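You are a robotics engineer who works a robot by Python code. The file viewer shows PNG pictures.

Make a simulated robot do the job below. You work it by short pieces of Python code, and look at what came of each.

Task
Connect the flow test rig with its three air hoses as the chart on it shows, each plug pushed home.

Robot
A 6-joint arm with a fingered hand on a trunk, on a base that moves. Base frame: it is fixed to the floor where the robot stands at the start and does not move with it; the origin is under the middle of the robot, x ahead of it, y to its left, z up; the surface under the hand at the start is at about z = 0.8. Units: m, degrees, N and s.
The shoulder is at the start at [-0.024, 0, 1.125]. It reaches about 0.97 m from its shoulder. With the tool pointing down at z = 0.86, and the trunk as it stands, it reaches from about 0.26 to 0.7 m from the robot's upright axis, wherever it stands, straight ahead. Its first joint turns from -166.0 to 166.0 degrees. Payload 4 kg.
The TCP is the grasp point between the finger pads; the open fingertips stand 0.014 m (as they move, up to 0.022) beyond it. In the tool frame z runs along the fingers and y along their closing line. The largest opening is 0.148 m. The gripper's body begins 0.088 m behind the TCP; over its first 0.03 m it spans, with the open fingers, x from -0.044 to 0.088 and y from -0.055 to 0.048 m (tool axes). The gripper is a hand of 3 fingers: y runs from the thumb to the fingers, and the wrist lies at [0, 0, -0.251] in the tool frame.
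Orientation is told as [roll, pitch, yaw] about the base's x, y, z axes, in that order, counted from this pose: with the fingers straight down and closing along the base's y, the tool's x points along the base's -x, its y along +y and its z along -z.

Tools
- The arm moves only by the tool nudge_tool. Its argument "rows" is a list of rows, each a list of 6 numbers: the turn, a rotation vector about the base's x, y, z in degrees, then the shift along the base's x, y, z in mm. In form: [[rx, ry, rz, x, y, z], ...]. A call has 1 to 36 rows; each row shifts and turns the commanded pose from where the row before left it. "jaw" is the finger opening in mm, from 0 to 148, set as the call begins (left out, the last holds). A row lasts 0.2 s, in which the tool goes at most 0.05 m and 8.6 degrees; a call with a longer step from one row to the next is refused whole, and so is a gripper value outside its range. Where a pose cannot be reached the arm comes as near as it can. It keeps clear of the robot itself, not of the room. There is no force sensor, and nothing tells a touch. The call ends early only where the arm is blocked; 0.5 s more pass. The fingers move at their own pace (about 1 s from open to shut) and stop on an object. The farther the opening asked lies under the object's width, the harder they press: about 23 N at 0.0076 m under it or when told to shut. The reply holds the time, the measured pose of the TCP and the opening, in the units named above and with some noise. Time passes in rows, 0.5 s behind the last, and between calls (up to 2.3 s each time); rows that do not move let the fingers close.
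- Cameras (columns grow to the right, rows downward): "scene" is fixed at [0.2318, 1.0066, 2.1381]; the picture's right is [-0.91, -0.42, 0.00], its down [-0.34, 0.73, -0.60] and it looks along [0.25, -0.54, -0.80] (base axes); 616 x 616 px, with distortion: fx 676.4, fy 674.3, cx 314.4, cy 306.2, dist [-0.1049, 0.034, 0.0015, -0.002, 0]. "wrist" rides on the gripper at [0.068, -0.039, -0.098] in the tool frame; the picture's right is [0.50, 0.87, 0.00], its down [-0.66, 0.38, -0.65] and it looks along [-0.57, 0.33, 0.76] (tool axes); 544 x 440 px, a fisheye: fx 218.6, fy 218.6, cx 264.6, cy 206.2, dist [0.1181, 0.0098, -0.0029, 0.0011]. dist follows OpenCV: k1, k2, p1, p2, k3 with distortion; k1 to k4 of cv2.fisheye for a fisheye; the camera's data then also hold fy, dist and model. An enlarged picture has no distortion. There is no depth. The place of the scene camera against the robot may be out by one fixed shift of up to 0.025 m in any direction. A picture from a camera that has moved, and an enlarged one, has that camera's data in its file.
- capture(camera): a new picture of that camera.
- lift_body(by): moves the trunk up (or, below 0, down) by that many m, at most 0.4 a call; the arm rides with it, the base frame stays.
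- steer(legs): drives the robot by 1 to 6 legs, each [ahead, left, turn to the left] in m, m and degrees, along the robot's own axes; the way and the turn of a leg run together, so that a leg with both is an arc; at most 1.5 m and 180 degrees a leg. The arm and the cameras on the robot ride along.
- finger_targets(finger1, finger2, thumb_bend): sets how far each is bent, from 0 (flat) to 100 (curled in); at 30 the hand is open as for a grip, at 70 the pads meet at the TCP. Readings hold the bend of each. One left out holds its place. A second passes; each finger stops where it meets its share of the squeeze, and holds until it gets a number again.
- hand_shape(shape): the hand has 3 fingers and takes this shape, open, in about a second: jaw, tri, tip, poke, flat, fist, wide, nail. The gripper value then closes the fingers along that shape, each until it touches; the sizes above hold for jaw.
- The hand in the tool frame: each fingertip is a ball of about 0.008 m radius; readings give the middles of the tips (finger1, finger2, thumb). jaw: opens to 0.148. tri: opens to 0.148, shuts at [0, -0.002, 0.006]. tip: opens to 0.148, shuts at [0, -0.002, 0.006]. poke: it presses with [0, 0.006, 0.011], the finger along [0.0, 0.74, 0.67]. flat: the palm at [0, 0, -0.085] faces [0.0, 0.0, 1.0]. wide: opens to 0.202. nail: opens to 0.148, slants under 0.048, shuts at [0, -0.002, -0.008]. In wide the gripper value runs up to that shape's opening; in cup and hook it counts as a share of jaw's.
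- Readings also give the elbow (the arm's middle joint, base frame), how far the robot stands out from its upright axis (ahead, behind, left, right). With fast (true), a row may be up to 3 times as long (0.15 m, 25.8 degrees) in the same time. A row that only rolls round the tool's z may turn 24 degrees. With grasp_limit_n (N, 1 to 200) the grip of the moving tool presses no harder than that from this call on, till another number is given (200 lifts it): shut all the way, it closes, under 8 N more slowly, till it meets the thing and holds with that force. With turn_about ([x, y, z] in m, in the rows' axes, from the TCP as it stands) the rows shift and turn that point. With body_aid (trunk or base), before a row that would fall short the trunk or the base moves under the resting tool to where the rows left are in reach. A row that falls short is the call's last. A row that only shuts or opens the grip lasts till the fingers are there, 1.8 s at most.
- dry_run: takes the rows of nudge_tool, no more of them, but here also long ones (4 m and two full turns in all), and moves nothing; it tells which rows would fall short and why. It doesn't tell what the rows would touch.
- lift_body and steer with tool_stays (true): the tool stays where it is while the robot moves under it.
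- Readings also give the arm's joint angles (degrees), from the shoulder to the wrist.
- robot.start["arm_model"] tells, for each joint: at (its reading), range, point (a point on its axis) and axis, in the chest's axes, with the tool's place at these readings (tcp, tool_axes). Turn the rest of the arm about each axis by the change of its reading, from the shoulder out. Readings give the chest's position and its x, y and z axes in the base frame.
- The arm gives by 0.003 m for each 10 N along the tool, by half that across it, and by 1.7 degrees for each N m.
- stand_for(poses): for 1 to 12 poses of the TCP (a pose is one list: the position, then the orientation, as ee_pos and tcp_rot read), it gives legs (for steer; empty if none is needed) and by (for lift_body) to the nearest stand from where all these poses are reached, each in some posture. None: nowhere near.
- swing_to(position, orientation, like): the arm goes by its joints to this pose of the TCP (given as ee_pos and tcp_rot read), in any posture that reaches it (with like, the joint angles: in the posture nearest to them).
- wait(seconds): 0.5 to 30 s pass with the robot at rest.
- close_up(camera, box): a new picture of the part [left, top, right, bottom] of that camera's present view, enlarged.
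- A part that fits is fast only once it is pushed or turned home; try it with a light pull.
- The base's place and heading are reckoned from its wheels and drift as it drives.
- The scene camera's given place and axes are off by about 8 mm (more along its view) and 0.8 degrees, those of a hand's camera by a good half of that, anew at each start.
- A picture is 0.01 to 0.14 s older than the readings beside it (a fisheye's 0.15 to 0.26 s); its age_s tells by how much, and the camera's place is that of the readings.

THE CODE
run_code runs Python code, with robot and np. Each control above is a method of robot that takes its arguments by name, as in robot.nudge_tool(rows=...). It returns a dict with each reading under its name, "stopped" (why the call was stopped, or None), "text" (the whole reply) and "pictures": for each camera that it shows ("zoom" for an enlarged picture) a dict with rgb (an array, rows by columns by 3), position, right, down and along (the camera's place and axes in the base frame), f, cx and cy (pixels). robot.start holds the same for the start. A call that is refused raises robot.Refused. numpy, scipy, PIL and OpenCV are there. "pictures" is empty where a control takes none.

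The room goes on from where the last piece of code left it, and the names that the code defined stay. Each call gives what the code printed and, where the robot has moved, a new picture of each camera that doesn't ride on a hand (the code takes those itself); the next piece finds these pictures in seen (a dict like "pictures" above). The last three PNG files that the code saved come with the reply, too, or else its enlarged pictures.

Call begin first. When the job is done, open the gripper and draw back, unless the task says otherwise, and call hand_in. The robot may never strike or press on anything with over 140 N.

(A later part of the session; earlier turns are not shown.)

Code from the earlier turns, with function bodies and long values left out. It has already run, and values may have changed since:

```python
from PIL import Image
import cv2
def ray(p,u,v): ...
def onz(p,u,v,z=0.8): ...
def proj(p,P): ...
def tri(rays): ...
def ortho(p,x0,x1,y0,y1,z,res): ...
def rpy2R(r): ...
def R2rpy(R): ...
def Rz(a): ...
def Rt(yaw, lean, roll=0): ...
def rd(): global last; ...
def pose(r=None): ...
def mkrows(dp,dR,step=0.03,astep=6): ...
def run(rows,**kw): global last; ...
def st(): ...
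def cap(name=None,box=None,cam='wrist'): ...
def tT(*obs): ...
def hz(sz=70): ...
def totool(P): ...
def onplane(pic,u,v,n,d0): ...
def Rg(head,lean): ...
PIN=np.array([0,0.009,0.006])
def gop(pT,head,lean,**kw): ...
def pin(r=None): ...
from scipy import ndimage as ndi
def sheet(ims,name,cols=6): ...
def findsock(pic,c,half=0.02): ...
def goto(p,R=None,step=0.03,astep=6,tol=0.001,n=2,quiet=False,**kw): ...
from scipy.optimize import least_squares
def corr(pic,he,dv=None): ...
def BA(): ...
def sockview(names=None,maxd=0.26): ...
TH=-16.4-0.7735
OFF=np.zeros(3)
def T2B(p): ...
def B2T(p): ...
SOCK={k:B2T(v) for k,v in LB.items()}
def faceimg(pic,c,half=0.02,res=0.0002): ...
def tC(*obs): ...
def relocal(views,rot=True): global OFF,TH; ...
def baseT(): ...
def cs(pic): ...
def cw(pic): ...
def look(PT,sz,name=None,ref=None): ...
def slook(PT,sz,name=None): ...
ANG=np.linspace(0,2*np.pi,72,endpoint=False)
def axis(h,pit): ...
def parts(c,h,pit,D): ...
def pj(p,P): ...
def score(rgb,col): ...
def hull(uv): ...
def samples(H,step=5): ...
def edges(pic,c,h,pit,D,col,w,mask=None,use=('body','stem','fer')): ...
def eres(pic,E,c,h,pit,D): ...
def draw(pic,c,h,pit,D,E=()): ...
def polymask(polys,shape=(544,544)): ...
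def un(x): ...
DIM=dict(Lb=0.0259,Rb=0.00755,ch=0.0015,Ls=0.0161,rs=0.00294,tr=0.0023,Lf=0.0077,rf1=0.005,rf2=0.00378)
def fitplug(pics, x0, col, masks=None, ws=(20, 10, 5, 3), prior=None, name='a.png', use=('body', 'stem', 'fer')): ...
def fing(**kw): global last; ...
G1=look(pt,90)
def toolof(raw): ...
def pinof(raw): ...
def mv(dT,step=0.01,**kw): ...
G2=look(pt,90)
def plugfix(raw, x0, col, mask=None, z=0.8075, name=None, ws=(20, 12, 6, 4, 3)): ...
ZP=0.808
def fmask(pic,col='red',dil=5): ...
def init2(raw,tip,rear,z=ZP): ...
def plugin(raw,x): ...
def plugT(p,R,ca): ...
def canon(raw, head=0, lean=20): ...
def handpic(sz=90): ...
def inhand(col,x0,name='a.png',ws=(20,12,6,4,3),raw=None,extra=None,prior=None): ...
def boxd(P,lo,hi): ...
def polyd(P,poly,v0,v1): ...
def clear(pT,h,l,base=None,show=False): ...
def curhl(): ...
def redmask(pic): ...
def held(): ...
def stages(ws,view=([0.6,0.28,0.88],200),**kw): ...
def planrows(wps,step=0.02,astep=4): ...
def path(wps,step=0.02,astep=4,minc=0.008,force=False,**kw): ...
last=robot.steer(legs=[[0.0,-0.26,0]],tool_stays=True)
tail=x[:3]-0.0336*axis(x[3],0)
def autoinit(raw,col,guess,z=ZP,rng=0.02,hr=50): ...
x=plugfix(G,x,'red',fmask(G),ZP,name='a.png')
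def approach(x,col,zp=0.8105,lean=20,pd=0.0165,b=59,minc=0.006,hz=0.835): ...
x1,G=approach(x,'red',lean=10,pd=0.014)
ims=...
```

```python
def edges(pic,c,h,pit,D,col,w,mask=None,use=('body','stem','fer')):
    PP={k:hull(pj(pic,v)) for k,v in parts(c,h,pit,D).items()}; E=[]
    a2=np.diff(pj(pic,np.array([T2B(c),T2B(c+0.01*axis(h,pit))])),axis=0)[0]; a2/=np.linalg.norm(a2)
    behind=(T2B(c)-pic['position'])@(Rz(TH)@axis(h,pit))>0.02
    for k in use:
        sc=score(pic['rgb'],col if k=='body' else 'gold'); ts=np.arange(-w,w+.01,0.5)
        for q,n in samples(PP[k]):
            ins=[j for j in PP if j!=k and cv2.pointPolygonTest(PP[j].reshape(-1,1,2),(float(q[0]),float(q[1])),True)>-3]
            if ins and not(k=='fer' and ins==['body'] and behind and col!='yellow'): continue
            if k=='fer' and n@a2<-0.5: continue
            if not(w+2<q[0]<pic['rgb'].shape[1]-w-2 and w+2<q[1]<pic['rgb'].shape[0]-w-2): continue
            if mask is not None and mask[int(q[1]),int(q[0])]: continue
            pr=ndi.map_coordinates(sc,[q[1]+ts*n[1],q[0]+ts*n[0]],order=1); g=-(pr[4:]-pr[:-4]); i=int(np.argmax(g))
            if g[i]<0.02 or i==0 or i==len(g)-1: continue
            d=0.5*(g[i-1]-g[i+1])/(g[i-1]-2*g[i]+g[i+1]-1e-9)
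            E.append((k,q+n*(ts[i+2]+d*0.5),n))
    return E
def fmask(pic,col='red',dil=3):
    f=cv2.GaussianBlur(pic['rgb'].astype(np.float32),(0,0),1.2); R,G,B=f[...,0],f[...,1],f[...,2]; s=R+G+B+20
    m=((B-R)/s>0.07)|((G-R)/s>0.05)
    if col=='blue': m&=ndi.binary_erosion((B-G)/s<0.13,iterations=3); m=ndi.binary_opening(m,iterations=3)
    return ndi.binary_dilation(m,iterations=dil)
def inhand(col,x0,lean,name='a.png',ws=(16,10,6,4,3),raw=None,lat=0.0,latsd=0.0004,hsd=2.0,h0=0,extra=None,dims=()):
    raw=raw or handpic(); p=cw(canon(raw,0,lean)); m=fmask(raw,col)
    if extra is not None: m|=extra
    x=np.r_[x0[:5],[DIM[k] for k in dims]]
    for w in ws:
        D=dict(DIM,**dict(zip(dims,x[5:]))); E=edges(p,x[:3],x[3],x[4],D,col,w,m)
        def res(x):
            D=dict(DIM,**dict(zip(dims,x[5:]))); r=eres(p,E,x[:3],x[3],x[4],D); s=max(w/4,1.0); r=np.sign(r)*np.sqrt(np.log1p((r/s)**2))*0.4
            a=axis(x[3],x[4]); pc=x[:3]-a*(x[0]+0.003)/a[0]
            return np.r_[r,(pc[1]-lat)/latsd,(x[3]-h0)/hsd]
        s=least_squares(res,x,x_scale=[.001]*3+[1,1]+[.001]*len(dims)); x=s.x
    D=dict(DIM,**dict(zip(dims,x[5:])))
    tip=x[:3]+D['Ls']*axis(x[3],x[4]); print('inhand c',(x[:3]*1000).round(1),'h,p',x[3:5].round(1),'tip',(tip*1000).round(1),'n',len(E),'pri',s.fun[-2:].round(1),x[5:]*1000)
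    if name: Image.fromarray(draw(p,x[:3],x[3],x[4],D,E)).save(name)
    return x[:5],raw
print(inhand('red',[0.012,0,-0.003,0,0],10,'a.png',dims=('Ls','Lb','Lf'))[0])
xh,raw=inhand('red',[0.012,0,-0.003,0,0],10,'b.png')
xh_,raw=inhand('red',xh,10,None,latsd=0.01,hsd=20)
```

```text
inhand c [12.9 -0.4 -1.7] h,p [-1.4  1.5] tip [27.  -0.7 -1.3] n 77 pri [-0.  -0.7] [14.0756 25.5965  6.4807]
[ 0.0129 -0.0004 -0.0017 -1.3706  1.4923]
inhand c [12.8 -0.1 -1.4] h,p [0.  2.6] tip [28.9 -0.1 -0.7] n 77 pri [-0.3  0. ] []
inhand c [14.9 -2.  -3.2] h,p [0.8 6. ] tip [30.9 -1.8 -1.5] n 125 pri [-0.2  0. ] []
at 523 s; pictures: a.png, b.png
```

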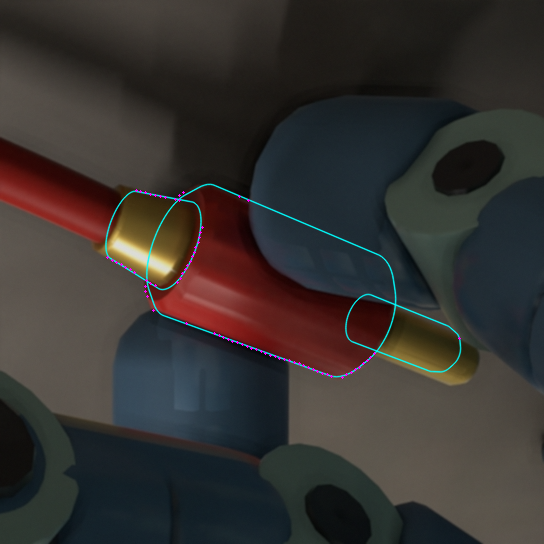

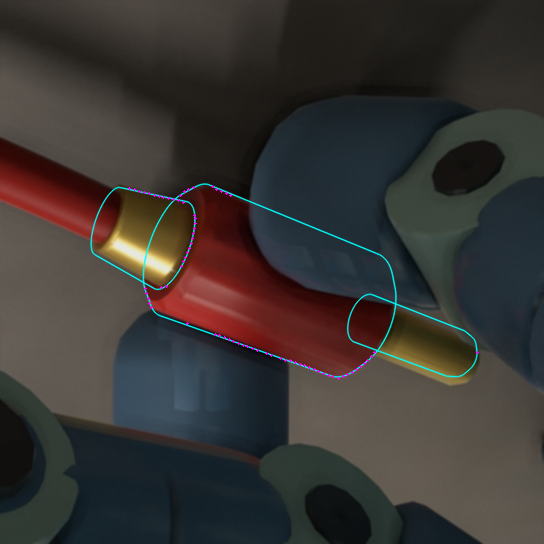

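```python
def wts(pic,E,c,h,pit):
    a2=np.diff(pj(pic,np.array([T2B(c),T2B(c+0.01*axis(h,pit))])),axis=0)[0]; a2/=np.linalg.norm(a2)
    return np.array([(4.0 if abs(n@a2)<0.5 else 2.0) if k=='body' else 1.0 for k,e,n in E])
def gfit(p,x0,col,m,prior,dims=(),ws=(18,12,8,5,4),name=None):
    x=np.r_[x0[:5],[DIM[k] for k in dims]]
    for w in ws:
        D=dict(DIM,**dict(zip(dims,x[5:]))); E=edges(p,x[:3],x[3],x[4],D,col,w,m); sg=wts(p,E,x[:3],x[3],x[4])
        def res(x):
            D=dict(DIM,**dict(zip(dims,x[5:]))); r=eres(p,E,x[:3],x[3],x[4],D)/sg; s=max(w/3,1.0); r=np.sign(r)*np.sqrt(np.log1p((r/s)**2))*0.6*s**0.5
            return np.r_[r,prior(x),(x[5:]-np.array([DIM[k] for k in dims]))/0.001]
        s=least_squares(res,x,x_scale=[.001]*3+[1,1]+[.001]*len(dims)); x=s.x
    D=dict(DIM,**dict(zip(dims,x[5:]))); im=draw(p,x[:3],x[3],x[4],D,E)
    if name: Image.fromarray(im).save(name)
    return x,im,{k:sum(e[0]==k for e in E) for k in ('body','stem','fer')},np.array(prior(x))
ims=[]
for Gx,x0 in ((G1,[0.559,0.678,0.808,-88.8,0]),(G2,[0.5585,0.679,0.808,-88.5,0]),(G,[0.6385,0.1321,0.808,-27,0])):
    x0=autoinit(Gx,'red',x0,rng=0.005,hr=3)
    xx,im,n,pr=gfit(cw(Gx),x0,'red',fmask(Gx),lambda x:[(x[2]-0.808)/0.00005,x[4]/0.5],dims=('Lb','Rb','Ls','rs','tr','Lf','rf1','rf2')); ims.append(im)
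    print(xx[:5],(xx[5:]*1000).round(2),n)
sheet(ims,'a.png',3)
```

```text
[  0.5585   0.6771   0.808  -88.482   -0.1307] [24.43  7.35 15.92  2.91  2.21  7.84  4.61  3.97] {'body': 82, 'stem': 33, 'fer': 31}
[  0.5584   0.6797   0.808  -88.5419  -0.2198] [24.17  7.29 15.72  3.04  2.49  7.85  4.77  3.94] {'body': 83, 'stem': 34, 'fer': 39}
[  0.6395   0.1321   0.808  -27.2532  -0.0832] [25.72  7.52 17.31  2.93  1.59  7.79  4.74  3.64] {'body': 101, 'stem': 45, 'fer': 43}
at 523 s; pictures: a.png
```

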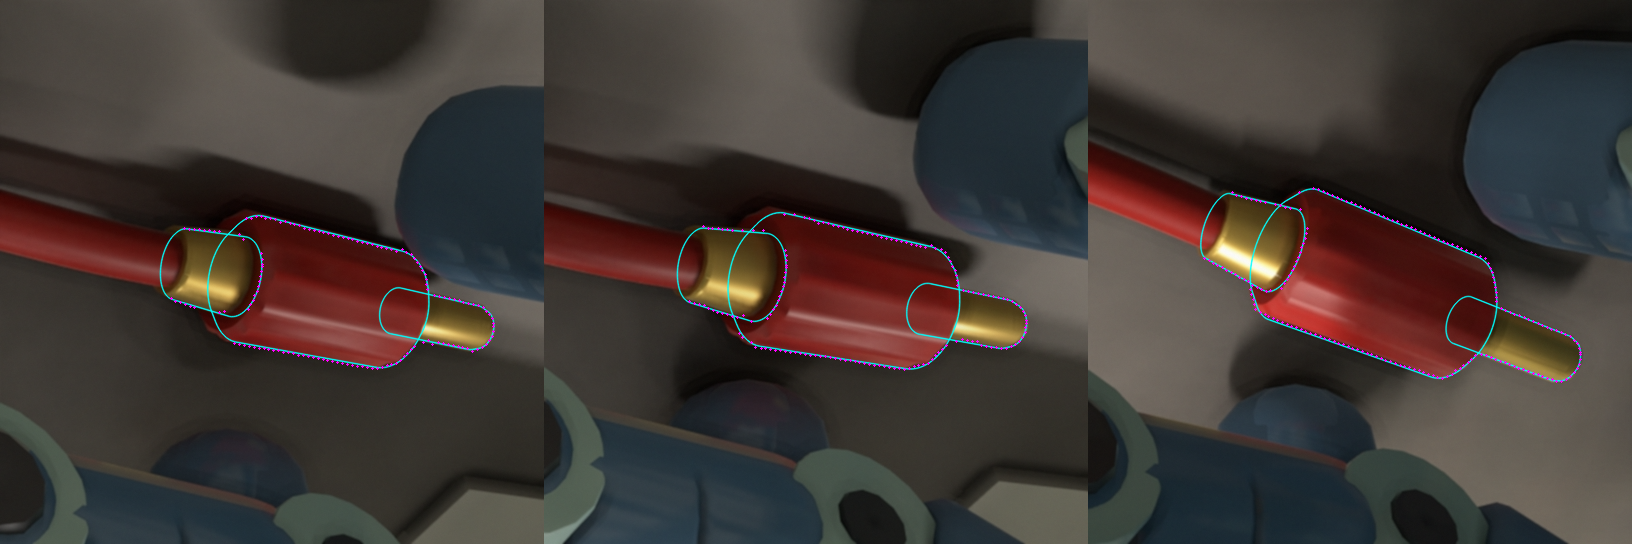

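```python
DIM0=dict(Lb=0.0253,Rb=0.0074,ch=0.0015,Ls=0.0166,rs=0.00295,tr=0.002,Lf=0.0078,rf1=0.00475,rf2=0.0038)
DK=('Lb','Rb','Ls','rs','tr','Lf','rf1','rf2')
def calib(G,x0,col,lean):
    global DIM
    DIM=dict(DIM0)
    xx,im,n,pr=gfit(cw(G),x0,col,fmask(G,col),lambda x:[(x[2]-ZP)/0.00005,x[4]/0.5],dims=DK)
    DIM=dict(DIM0,**dict(zip(DK,xx[5:]))); p,R=toolof(G); R2=Rg(0,lean)
    xh=plugT(T2B([0,0,0])-R2@PIN,R2,plugin(G,xx)); print('dims',(xx[5:]*1000).round(1),n,'pre-close',(xh[:3]*1000).round(1),xh[3:].round(1))
    return xh,im
def inhand(col,x0,lean,name='a.png',raw=None,lat=0.0,latsd=0.0004,hsd=2.0,h0=0,ws=(18,12,8,5,4)):
    raw=raw or handpic(); p=cw(canon(raw,0,lean))
    def prior(x):
        a=axis(x[3],x[4]); pc=x[:3]-a*(x[0]+0.003)/a[0]; return [(pc[1]-lat)/latsd,(x[3]-h0)/hsd]
    x,im,n,pr=gfit(p,x0,col,fmask(raw,col),prior,ws=ws,name=name)
    tip=x[:3]+DIM['Ls']*axis(x[3],x[4]); print('inhand c',(x[:3]*1000).round(1),'h,p',x[3:5].round(1),'tip',(tip*1000).round(1),n,'pri',pr.round(1))
    return x[:5],raw
xh,im=calib(G,x1,'red',10)
xh,raw=inhand('red',xh-[0.001,0,0,0,0],10,'a.png')
path([[0.63,0.15,0.85,-15,10],[0.635,0.19,0.875,0,10]],step=0.006,astep=2,minc=0.005)
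xh,raw=inhand('red',xh,10,'b.png'); cap('c.png');
```

```text
dims [25.6  7.5 17.3  2.9  1.6  7.8  4.6  3.8] {'body': 102, 'stem': 45, 'fer': 42} pre-close [14.9 -0.4 -2.2] [-1.9  0.2]
inhand c [12.7 -0.8 -1.5] h,p [-2.8  0.8] tip [30.  -1.6 -1.3] {'body': 34, 'stem': 42, 'fer': 42} pri [-0.  -1.4]
path rows 14 min clear (np.float64(0.017), 'k1', 'block') [  0.6273   0.1398   0.8232 -23.6702   9.8336] max reach 0.582
at [0.6334 0.1906 0.8749] [-0.  10.1] [-6.7, 41.5, 0.0, 85.6, -3.1, 35.3, 8.9] [[0.0132, 0.0064, 0.0057], [-0.0111, 0.0059, 0.0063]]
inhand c [12.7 -1.  -1.3] h,p [-2.5  4.4] tip [30.  -1.8  0.1] {'body': 57, 'stem': 47, 'fer': 48} pri [-0.9 -1.2]
at 526 s; pictures: scene, a.png, b.png, c.png
```

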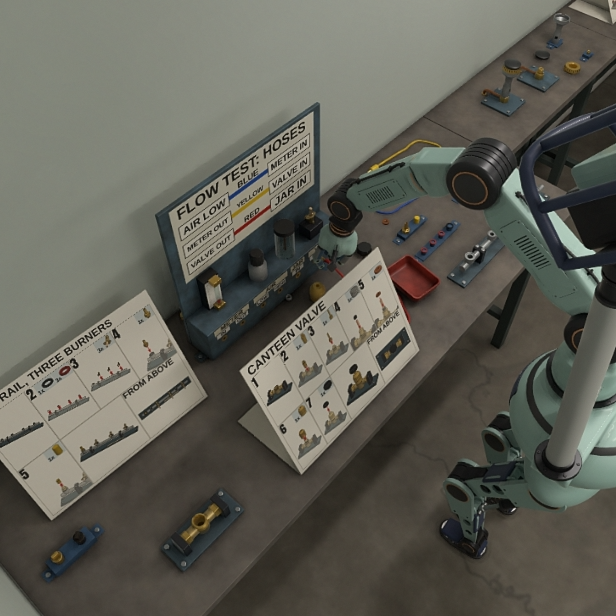

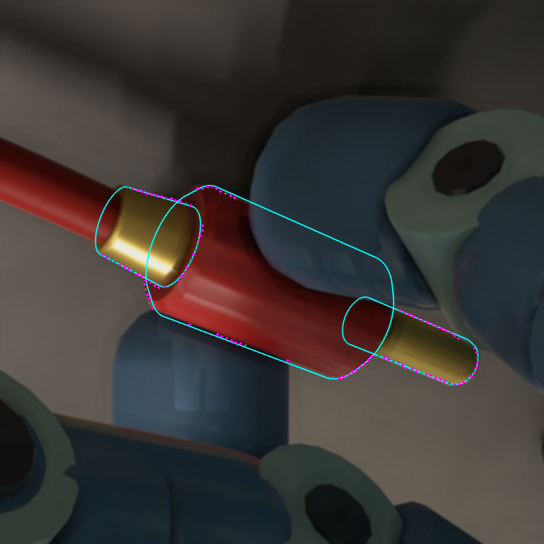

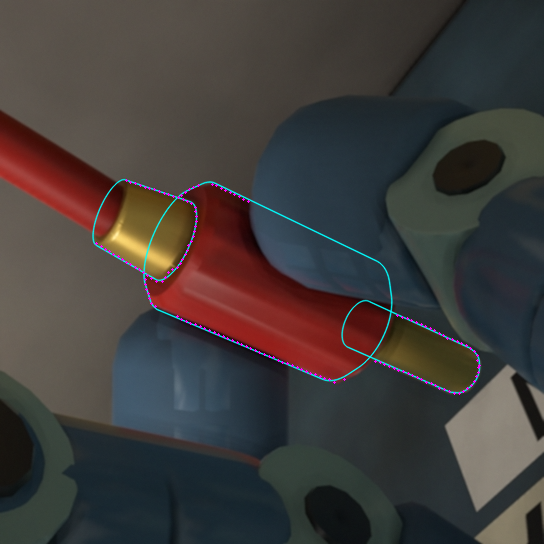

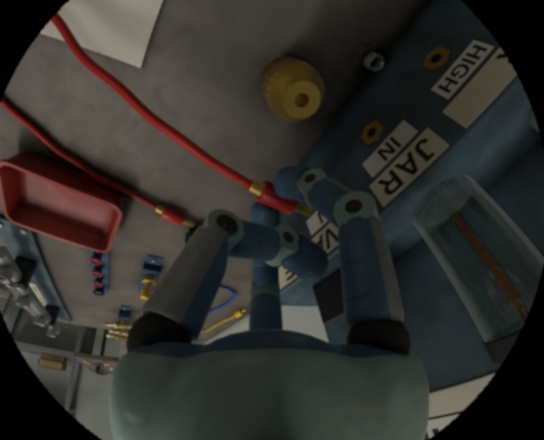

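```python
vs=[];allims=[]
for pT in ([0.635,0.19,0.875],[0.638,0.22,0.885],[0.636,0.17,0.86]):
    path([[*pT,0,10]],step=0.008,minc=0.005); v,ims=sockview(); vs.append(v); allims+=ims; print(list(v['obs']))
sheet(allims,'a.png'); relocal(vs)
```

```text
path rows 1 min clear (np.float64(0.025), 'tt', 'block') [ 0.635  0.19   0.875  0.    10.   ] max reach 0.582
at [0.6363 0.1898 0.8759] [-0.  10.2] [-6.6, 41.6, 0.0, 85.1, -3.0, 35.6, 8.8] [[0.0132, 0.0064, 0.0057], [-0.0111, 0.0059, 0.0063]]
[]
path rows 4 min clear (np.float64(0.025), 'tt', 'block') [ 0.6366  0.1973  0.8782 -0.0031 10.1501] max reach 0.59
at [0.6386 0.2209 0.8846] [ 0.1 10.1] [-9.9, 41.8, 0.0, 83.1, -5.6, 37.9, 13.8] [[0.0132, 0.0064, 0.0057], [-0.0111, 0.0059, 0.0063]]
['AH', 'JI']
path rows 8 min clear (np.float64(0.022), 'tt', 'block') [ 0.6373  0.1955  0.8723  0.0479 10.0501] max reach 0.589
at [0.6347 0.1692 0.8604] [-0.1  9.8] [-4.7, 43.0, 0.0, 85.4, -2.6, 34.3, 6.6] [[0.0132, 0.0064, 0.0057], [-0.0111, 0.0059, 0.0063]]
[]
reloc d [-0.0015 -0.0012 -0.0008] dth -0.1668015945285979 sd [0.0008 0.0008 0.0007] 0.25926922032652644 cost 0.2533295539028097 TH -17.26261093460539 OFF [-0.0019 -0.001  -0.0005]
at 533 s; pictures: scene, a.png
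```

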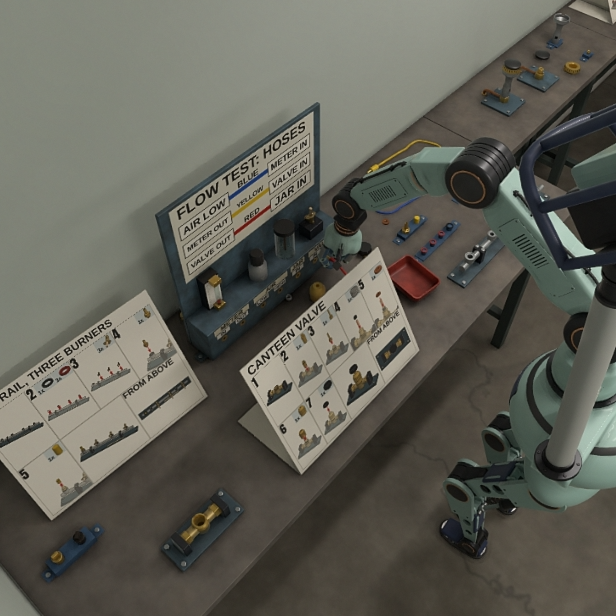

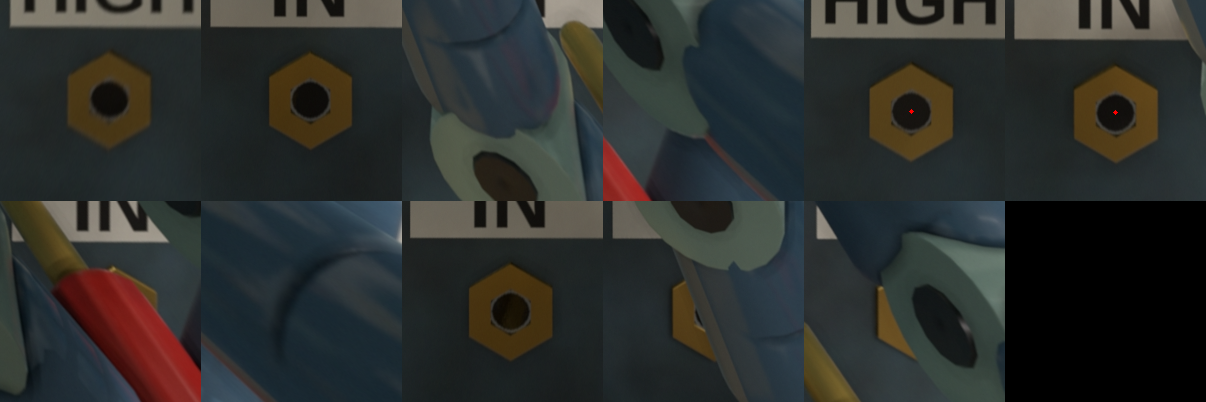

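```python
HR=0.0096
def hexv(c): return np.array([c+[0,HR*np.sin(a),HR*np.cos(a)] for a in np.radians(np.arange(0,360,60))])@Rz(TH).T+OFF
def hexfit(p,c0,mask,ws=(24,14,7,4),usd=0.0006):
    c=np.array(c0,float); f=cv2.GaussianBlur(p['rgb'].astype(np.float32),(0,0),0.7); sc=(f[...,0]-f[...,2])/(f.sum(2)+40); E=[]
    for w in ws:
        H=hull(pj(p,hexv(c))); ts=np.arange(-w,w+.01,0.5); E=[]
        for q,n in samples(H,4):
            if not(w+2<q[0]<p['rgb'].shape[1]-w-2 and w+2<q[1]<p['rgb'].shape[0]-w-2): continue
            pr=ndi.map_coordinates(sc,[q[1]+ts*n[1],q[0]+ts*n[0]],order=1); g=-(pr[4:]-pr[:-4]); i=int(np.argmax(g))
            if g[i]<0.05 or i==0 or i==len(g)-1: continue
            e=q+n*(ts[i+2]+0.25*(g[i-1]-g[i+1])/(g[i-1]-2*g[i]+g[i+1]-1e-9)); o=e+4*n
            if mask is not None and (mask[int(e[1]),int(e[0])] or mask[int(o[1]),int(o[0])]): continue
            E.append((e,n))
        if len(E)<8: return None,E
        def res(c):
            P=pj(p,hexv(c)); r=np.array([e@n-(P@n).max() for e,n in E]); s=max(w/3,1.0); r=np.sign(r)*np.sqrt(np.log1p((r/s)**2))*0.5*s**0.5
            return np.r_[r,(c[0]-c0[0])/usd,(c[1:]-c0[1:])/0.003]
        c=least_squares(res,c,x_scale=0.001).x
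    return c,E
def handmask(raw,lean,xh,grow=3):
    # fingers (from the fingertip readings and known knuckles) and plug, in a raw picture
    p,R=toolof(raw); pc=cw(raw); m=np.zeros(raw['rgb'].shape[:2],np.uint8); f=np.array(last['fingertips'])
    def ball(c,r):
        d=p+R@c-pc['position']; z=d/np.linalg.norm(d); e1=np.cross(z,[0,0,1.]); e1/=np.linalg.norm(e1); e2=np.cross(z,e1)
        return pj(pc,p+R@c+r*(np.outer(np.cos(ANG),e1)+np.outer(np.sin(ANG),e2)))
    ch=[]
    for t in f[:2]:
        rr=np.hypot(t[0],t[1]); e=np.array([np.sign(t[0])*.866,.5,0]); dr=rr-0.0176
        ch.append([(t,.0095),(t+e*.019+[0,0,-.0175],.0105),(e*(.047+.6*dr)+[0,0,-.041],.0115),(e*.037+[0,0,-.075],.011)])
    ch.append([(f[2],.0105),(np.array([0,.005,-.0345]),.011),(np.array([0,-.025,-.038]),.0115)])
    for c in ch:
        for a,b in zip(c[:-1],c[1:]): cv2.fillConvexPoly(m,hull(np.vstack([ball(*a),ball(*b)])).astype(np.int32),1)
    if xh is not None:
        pk=cw(canon(raw,0,lean))
        for v in parts(xh[:3],xh[3],xh[4],DIM).values(): cv2.fillConvexPoly(m,hull(pj(pk,v)).astype(np.int32),1)
    return ndi.binary_dilation(m>0,iterations=grow)
def hand2T(raw,xh,lean):
    R2=Rg(0,lean); p2=T2B([0,0,0])-R2@PIN
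    return plugT(*toolof(raw),(R2.T@(T2B(xh[:3])-p2),R2.T@(Rz(TH)@axis(xh[3],xh[4]))))
def rel(sock,col,lean,name='a.png',refit=True,sz=120,**kw):
    global xh,RAW,XT
    if refit: xh,_=inhand(col,xh,lean,None,**kw)
    raw=cap(None,[300-sz/2,205-sz/2,300+sz/2,205+sz/2]); RAW=raw; p=cw(raw); xt=hand2T(raw,xh,lean); XT=xt
    m=handmask(raw,lean,xh); c,E=hexfit(p,SOCK[sock],m)
    im=draw(p,xt[:3],xt[3],xt[4],DIM); tip=xt[:3]+DIM['Ls']*axis(xt[3],xt[4])
    cc=SOCK[sock] if c is None else c
    cv2.polylines(im,[np.round(pj(p,hexv(cc))*16).astype(np.int32)],True,(0,255,0),1,cv2.LINE_AA,4)
    cv2.polylines(im,[np.round(pj(p,np.array([T2B(cc+[0,.0036*np.sin(a),.0036*np.cos(a)]) for a in ANG]))*16).astype(np.int32)],True,(0,255,0),1,cv2.LINE_AA,4)
    for e,n in E: cv2.circle(im,(int(e[0]),int(e[1])),1,(255,255,255),-1)
    if name: Image.fromarray(np.hstack([raw['rgb'],im])).save(name)
    d=cc-tip; print('hole-tip mm',(d*1000).round(1),'by model',((SOCK[sock]-tip)*1000).round(1),'nE',len(E),'plug h,p',xt[3:].round(1),'pin',pin())
    return d
xh,raw=inhand('red',xh,10,None)
def aim(sock,gap,dv=0,dz=0,lean=10,dh=None,dl=0):
    # pinch pose that puts the tip 'gap' before the hole, plug level and square
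    h=-xh[3] if dh is None else dh; l=lean+dl
    R2=Rg(0,lean); R3=Rg(h,l); tip=xh[:3]+DIM['Ls']*axis(xh[3],xh[4])
    off=Rz(-TH)@(R3@R2.T@(Rz(TH)@tip))
    return np.r_[SOCK[sock]+[-gap,dv,dz]-off,h,l]
w=aim('JI',0.008,0,0,dl=-2); print(w)
path([[0.637,0.2,0.875,0,10],[w[0],w[1],0.875,w[3],w[4]],w],step=0.006,minc=-0.004); gop(w[:3],w[3],w[4],step=0.003)
d=rel('JI','red',10); slook([0.66,0.256,0.86],50,'b.png');
```

```text
inhand c [12.8 -1.3 -1.1] h,p [-3.4  5.3] tip [30.1 -2.4  0.5] {'body': 54, 'stem': 47, 'fer': 47} pri [-1.  -1.7]
[0.6411 0.257  0.8509 3.41   8.    ]
path rows 21 min clear (np.float64(0.015), 'k2', 'block') [0.6411 0.257  0.8654 3.41   8.    ] max reach 0.607
at [0.6426 0.258  0.8508] [3.3 8.3] [-12.6, 47.2, 0.0, 78.3, -4.7, 38.9, 12.7] [[0.011, 0.007, 0.0065], [-0.0131, 0.0073, 0.0067]]
inhand c [13.7 -2.2 -1.5] h,p [-7.1 -5.8] tip [30.8 -4.3 -3.2] {'body': 62, 'stem': 25, 'fer': 32} pri [-0.3 -3.5]
hole-tip mm [8.  2.3 4.4] by model [8.1 2.2 3. ] nE 29 plug h,p [-3.7 -8.2] pin [0.6404 0.2577 0.8505]
at 539 s; pictures: scene, a.png, b.png
```

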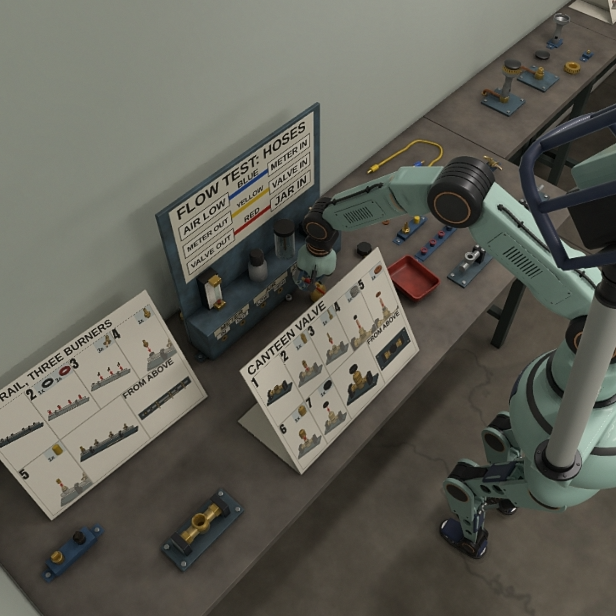

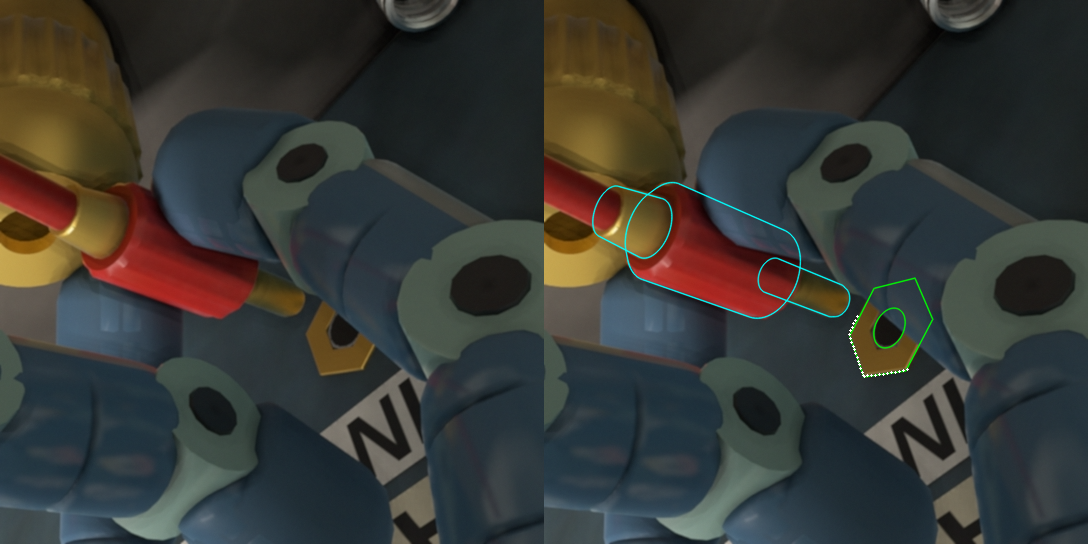

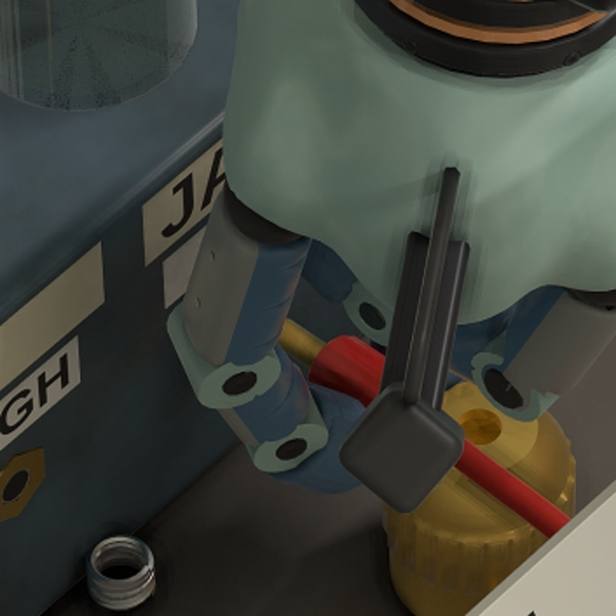

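```python
mv([0.004,0.001,0.0035],0.002)
xh[3:]=[-3,0]; xh[:3]=[0.013,-0.001,-0.0015]
xh,raw=inhand('red',xh,10,'b.png',hsd=1.0,h0=-3); print(last['fingertips'])
d=rel('JI','red',10,refit=False); Z=slook([0.66,0.256,0.86],50)
im=draw(cs(Z),XT[:3],XT[3],XT[4],DIM)
for k in ('JI','AH'): cv2.polylines(im,[np.round(pj(cs(Z),hexv(SOCK[k]))*16).astype(np.int32)],True,(0,255,0),1,cv2.LINE_AA,4)
Image.fromarray(im).save('c.png')
```

```text
inhand c [12.  -1.1  2.5] h,p [-4.   7.2] tip [29.2 -2.3  4.6] {'body': 49, 'stem': 7, 'fer': 20} pri [ 0. -1.]
[[0.0114, 0.0056, 0.0074], [-0.0131, 0.0083, 0.0065], [0.0007, 0.0276, -0.0392]]
hole-tip mm [ 5.9  0.9 -5.7] by model [ 5.8  0.2 -8.5] nE 15 plug h,p [-0.6  4.9] pin [0.6441 0.2573 0.8534]
at 540 s; pictures: scene, b.png, a.png, c.png
```

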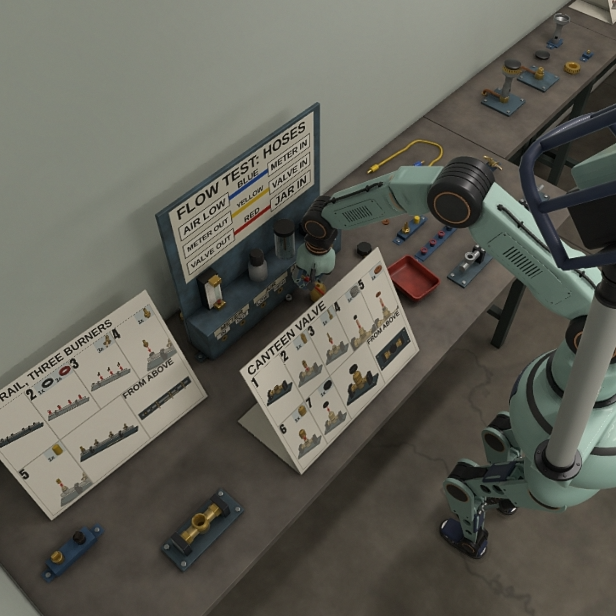

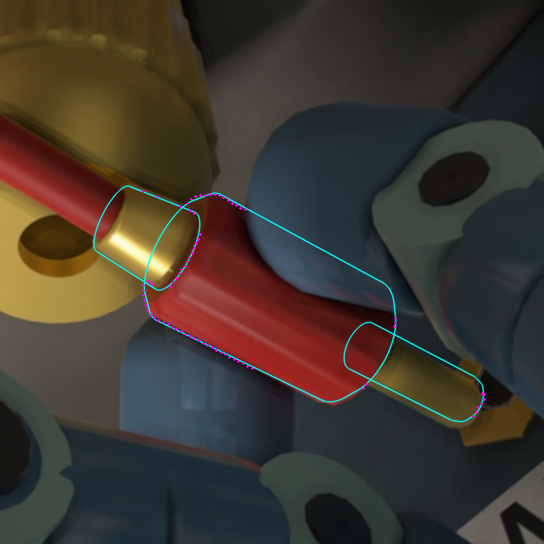

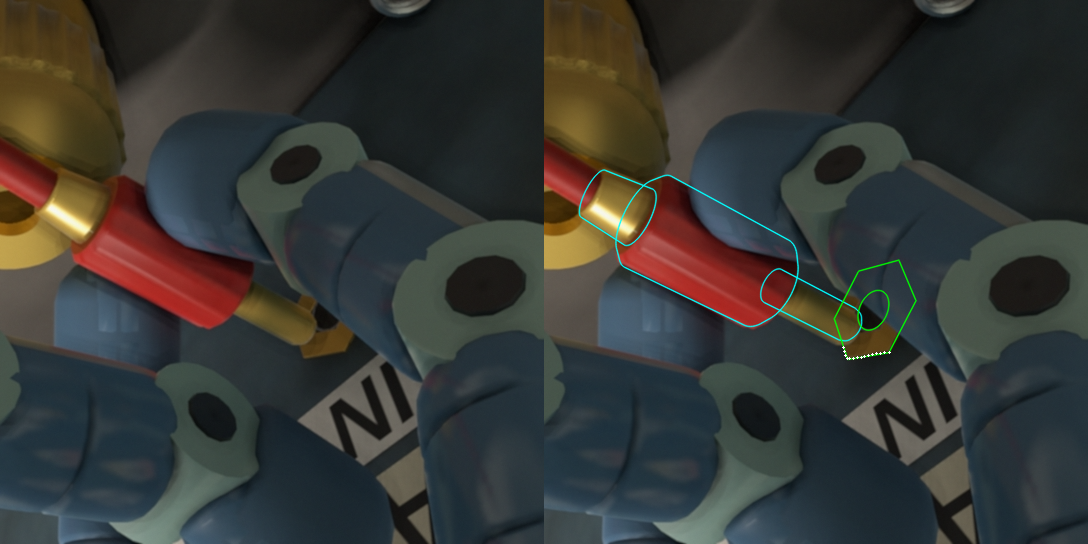

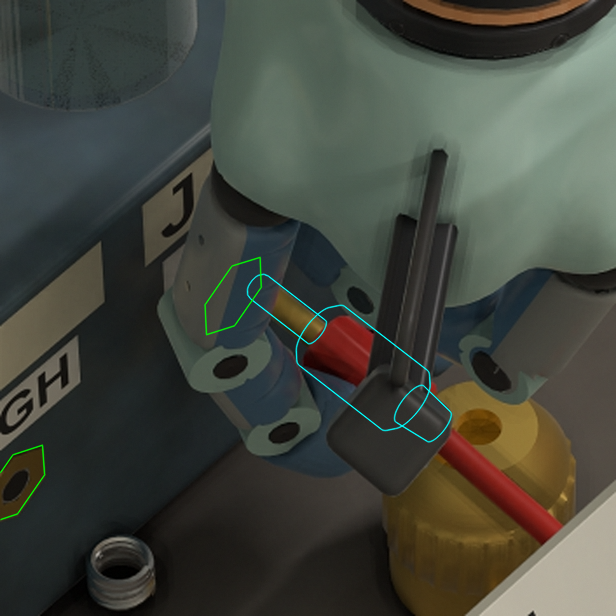

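```python
def fmask(pic,col='red',dil=3):
    f=cv2.GaussianBlur(pic['rgb'].astype(np.float32),(0,0),1.2); R,G,B=f[...,0],f[...,1],f[...,2]; s=R+G+B+20
    m=((B-R)/s>0.07)|((G-R)/s>0.05)
    if col=='blue': m&=ndi.binary_erosion((B-G)/s<0.13,iterations=3); m=ndi.binary_opening(m,iterations=3)
    return ndi.binary_dilation(m,iterations=dil)
def inhand(col,x0,lean,name='a.png',raw=None,lat=None,latsd=0.0004,hsd=2.0,h0=0,ws=(18,12,8,5,4)):
    raw=raw or handpic(); p=cw(canon(raw,0,lean)); f=np.array(last['fingertips'])
    if lat is None: lat=0.6*(f[0,0]+f[1,0])/2
    def prior(x):
        a=axis(x[3],x[4]); pc=x[:3]-a*(x[0]+0.003)/a[0]; return [(pc[1]-lat)/latsd,(x[3]-h0)/hsd]
    m=fmask(raw,col)&handmask(raw,lean,None,6)
    x,im,n,pr=gfit(p,x0,col,m,prior,ws=ws,name=name)
    tip=x[:3]+DIM['Ls']*axis(x[3],x[4]); print('inhand c',(x[:3]*1000).round(1),'h,p',x[3:5].round(1),'tip',(tip*1000).round(1),n,'pri',pr.round(1))
    return x[:5],raw
mv([-0.001,0,-0.0015],0.001); ims=[handpic()['rgb']]; print(last['fingertips'])
fing(finger1=69,finger2=69); ims.append(handpic()['rgb'])
xh[3:]=[-3,2]; xh[:3]=[0.012,-0.001,-0.001]
xh,raw=inhand('red',xh,10,'b.png',hsd=1.5,h0=-3); sheet(ims,'c.png',2)
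d=rel('JI','red',10,refit=False)
```

```text
[[0.0113, 0.0078, 0.0069], [-0.0131, 0.0083, 0.0065], [0.0005, 0.0293, -0.039]]
fing [67.0, 66.0, 100.0] [[0.0112, 0.005, 0.0068], [-0.013, 0.0075, 0.0065]] None
inhand c [13.7 -1.1  0.6] h,p [-2.   3.2] tip [31.  -1.8  1.6] {'body': 22, 'stem': 1, 'fer': 21} pri [-0.   0.7]
hole-tip mm [ 6.4  0.1 -1.9] by model [ 6.3 -0.  -4. ] nE 18 plug h,p [1.4 0.7] pin [0.6415 0.256  0.8523]
at 543 s; pictures: scene, b.png, c.png, a.png
```

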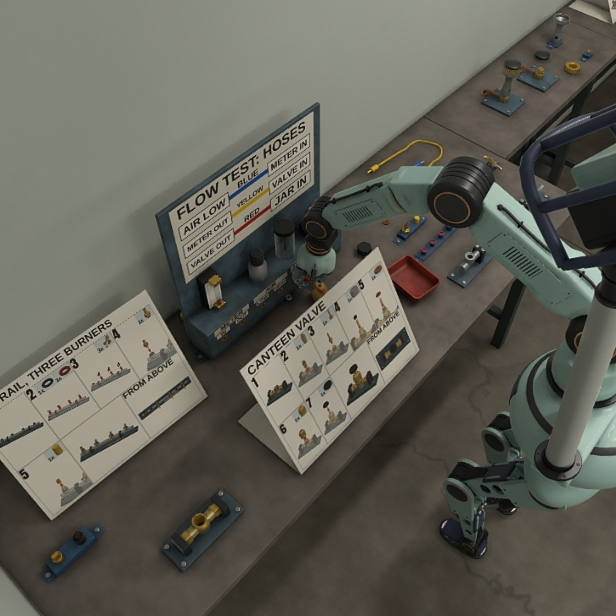

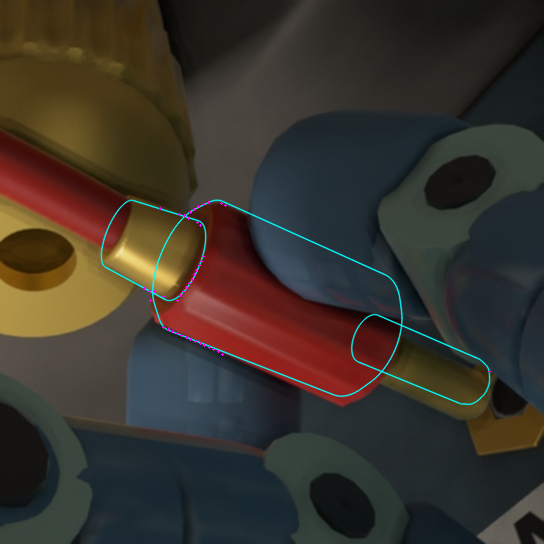

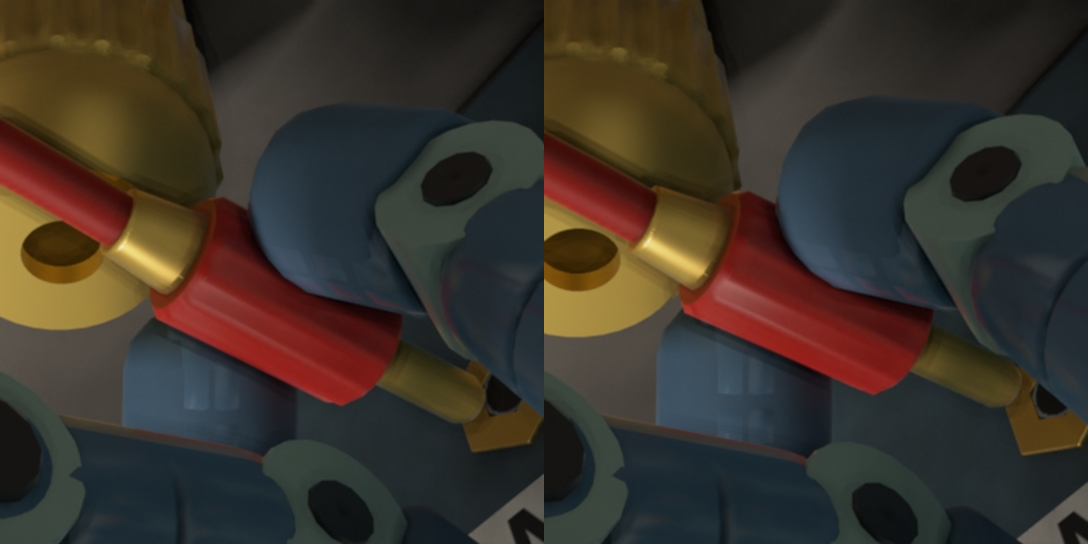

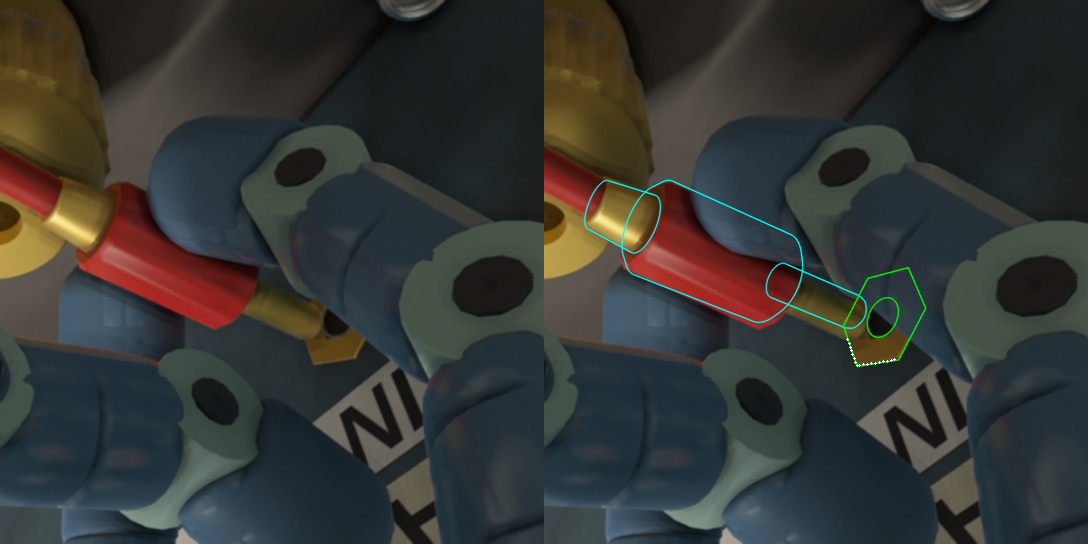

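```python
ims=[]
for i in range(3):
    rd(); raw=handpic(); print(last['fingertips'][:2]); ims.append(raw['rgb'].copy())
m=handmask(raw,10,None,6); im=raw['rgb'].copy(); im[m^ndi.binary_erosion(m,iterations=2)]=[255,255,0]; m2=fmask(raw)&m; im[m2^ndi.binary_erosion(m2)]=[255,0,255]; ims.append(im)
sheet(ims,'a.png',2)
```

```text
[[0.0122, 0.0086, 0.0074], [-0.0108, 0.008, 0.0073]]
[[0.0122, 0.0086, 0.0074], [-0.0108, 0.008, 0.0073]]
[[0.0122, 0.0086, 0.0074], [-0.0108, 0.008, 0.0073]]
at 545 s; pictures: scene, a.png
```

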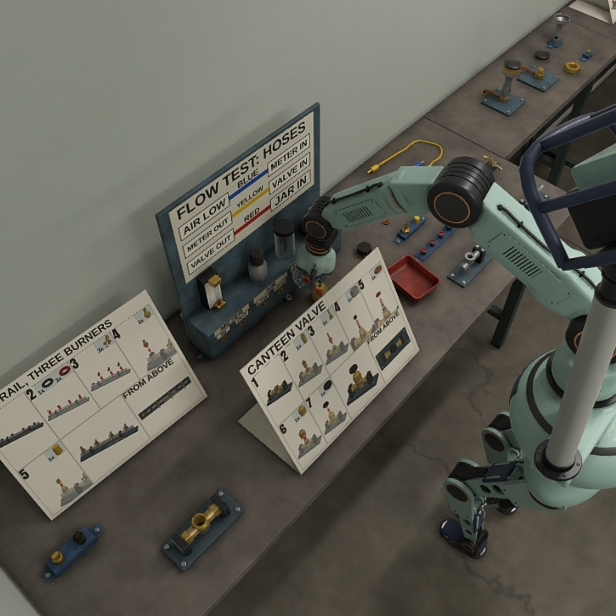

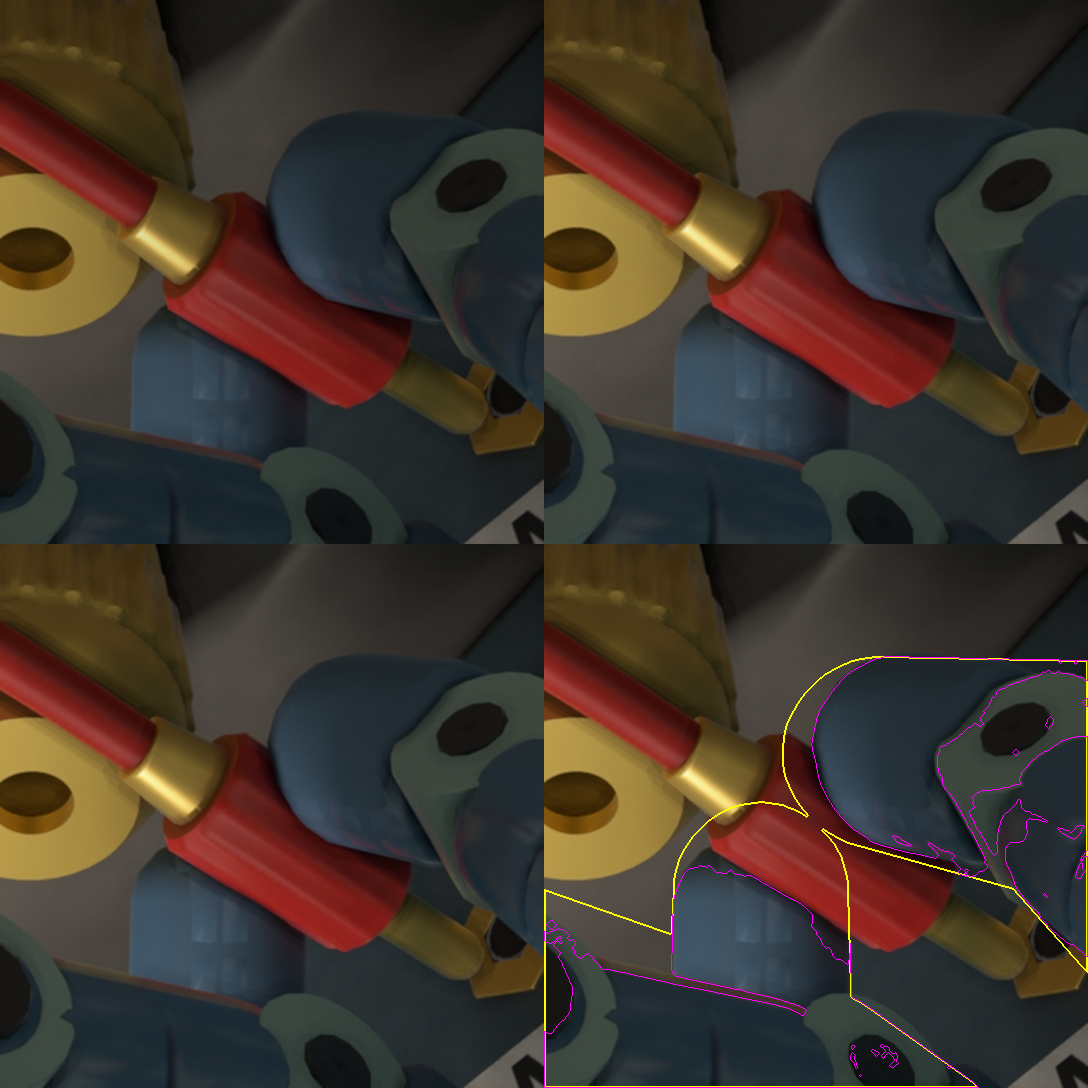

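```python
mv([0.0,0,0.008],0.002)
ims=[]
for i in range(3):
    rd(); raw=handpic(); print(last['fingertips'][:3]); ims.append(raw['rgb'].copy())
ims.append(cv2.resize(slook([0.65,0.256,0.86],50)['rgb'],(544,544)))
sheet(ims,'a.png',2)
xh,raw=inhand('red',[0.014,-0.001,0.001,-3,12],10,'b.png',hsd=1.5,h0=-3,ws=(24,18,12,8,5,4))
```

```text
[[0.0122, 0.0086, 0.0074], [-0.0108, 0.008, 0.0073], [-0.0007, 0.0275, -0.041]]
[[0.0122, 0.0086, 0.0074], [-0.0108, 0.008, 0.0073], [0.0003, 0.0281, -0.041]]
[[0.0122, 0.0086, 0.0074], [-0.0108, 0.008, 0.0073], [0.0001, 0.0265, -0.0406]]
inhand c [14.7 -2.4  1.7] h,p [-9.8  8.1] tip [31.6 -5.3  4.2] {'body': 55, 'stem': 41, 'fer': 39} pri [ 0.5 -4.5]
at 548 s; pictures: scene, a.png, b.png
```

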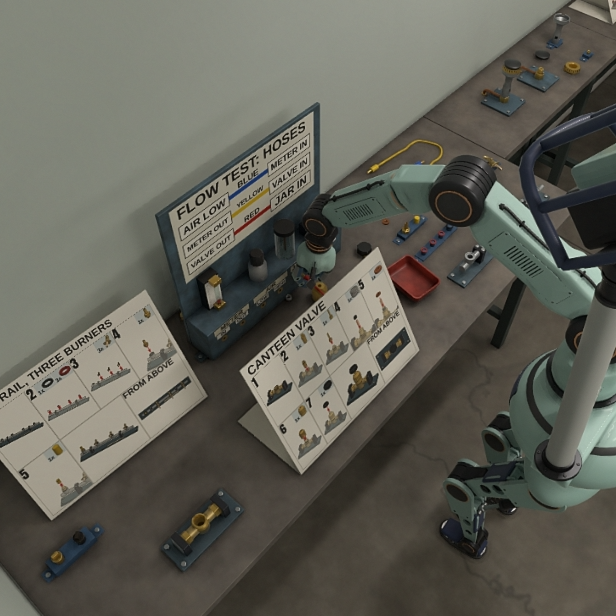

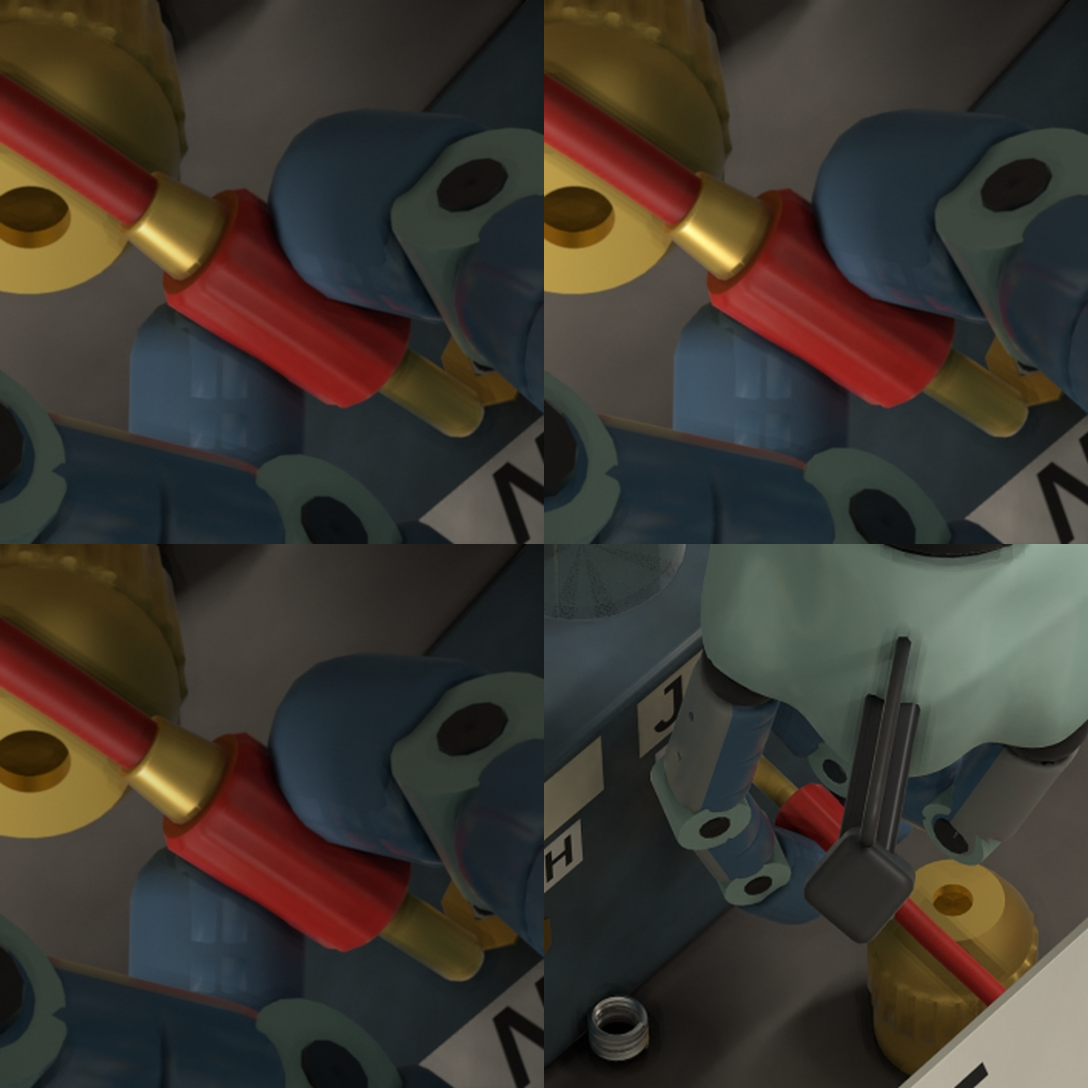

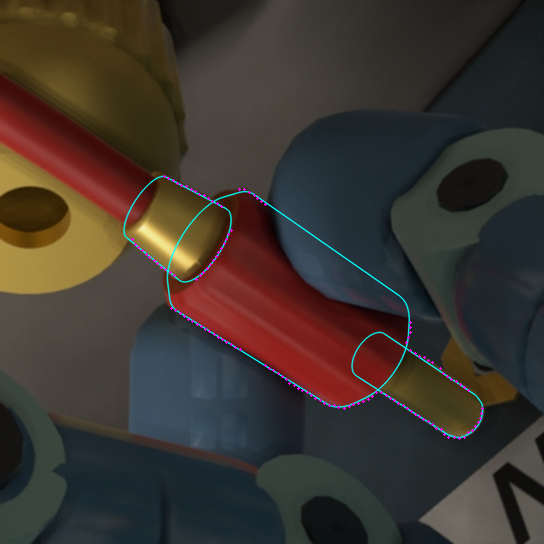

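```python
path([[0.638,0.257,0.875,5,8],[0.632,0.16,0.87,10,8],[0.63,0.145,0.83,12,6]],step=0.008,minc=0.003)
gop([0.63,0.145,0.8115],12,6,step=0.004); ims=[handpic()['rgb']]
fing(finger1=59,finger2=59); mv([0,0,0.015],0.005)
G=look([0.64,0.145,0.808],100); DIM=dict(DIM0)
x=autoinit(G,'red',[0.644,0.145,0,0],hr=30); x=plugfix(G,x,'red',fmask(G),ZP,name='a.png')
```

```text
path rows 21 min clear (np.float64(0.016), 'k2', 'block') [0.6402 0.2571 0.8676 4.1813 7.75  ] max reach 0.607
at [0.6299 0.1435 0.8293] [12.   6.4] [-1.4, 46.8, 0.0, 83.2, 1.1, 36.0, -11.2] [[0.0121, 0.0101, 0.0083], [-0.0107, 0.0056, 0.0063]]
fing [59.0, 59.0, 99.0] [[0.0235, 0.0137, 0.0061], [-0.0245, 0.0147, 0.006]] None
plug [0.6415 0.1403 0.808 ] -25.92402910085102 n 99 med 0.44400850891098287 mean 0.3395251654996157
at 559 s; pictures: scene, a.png
```

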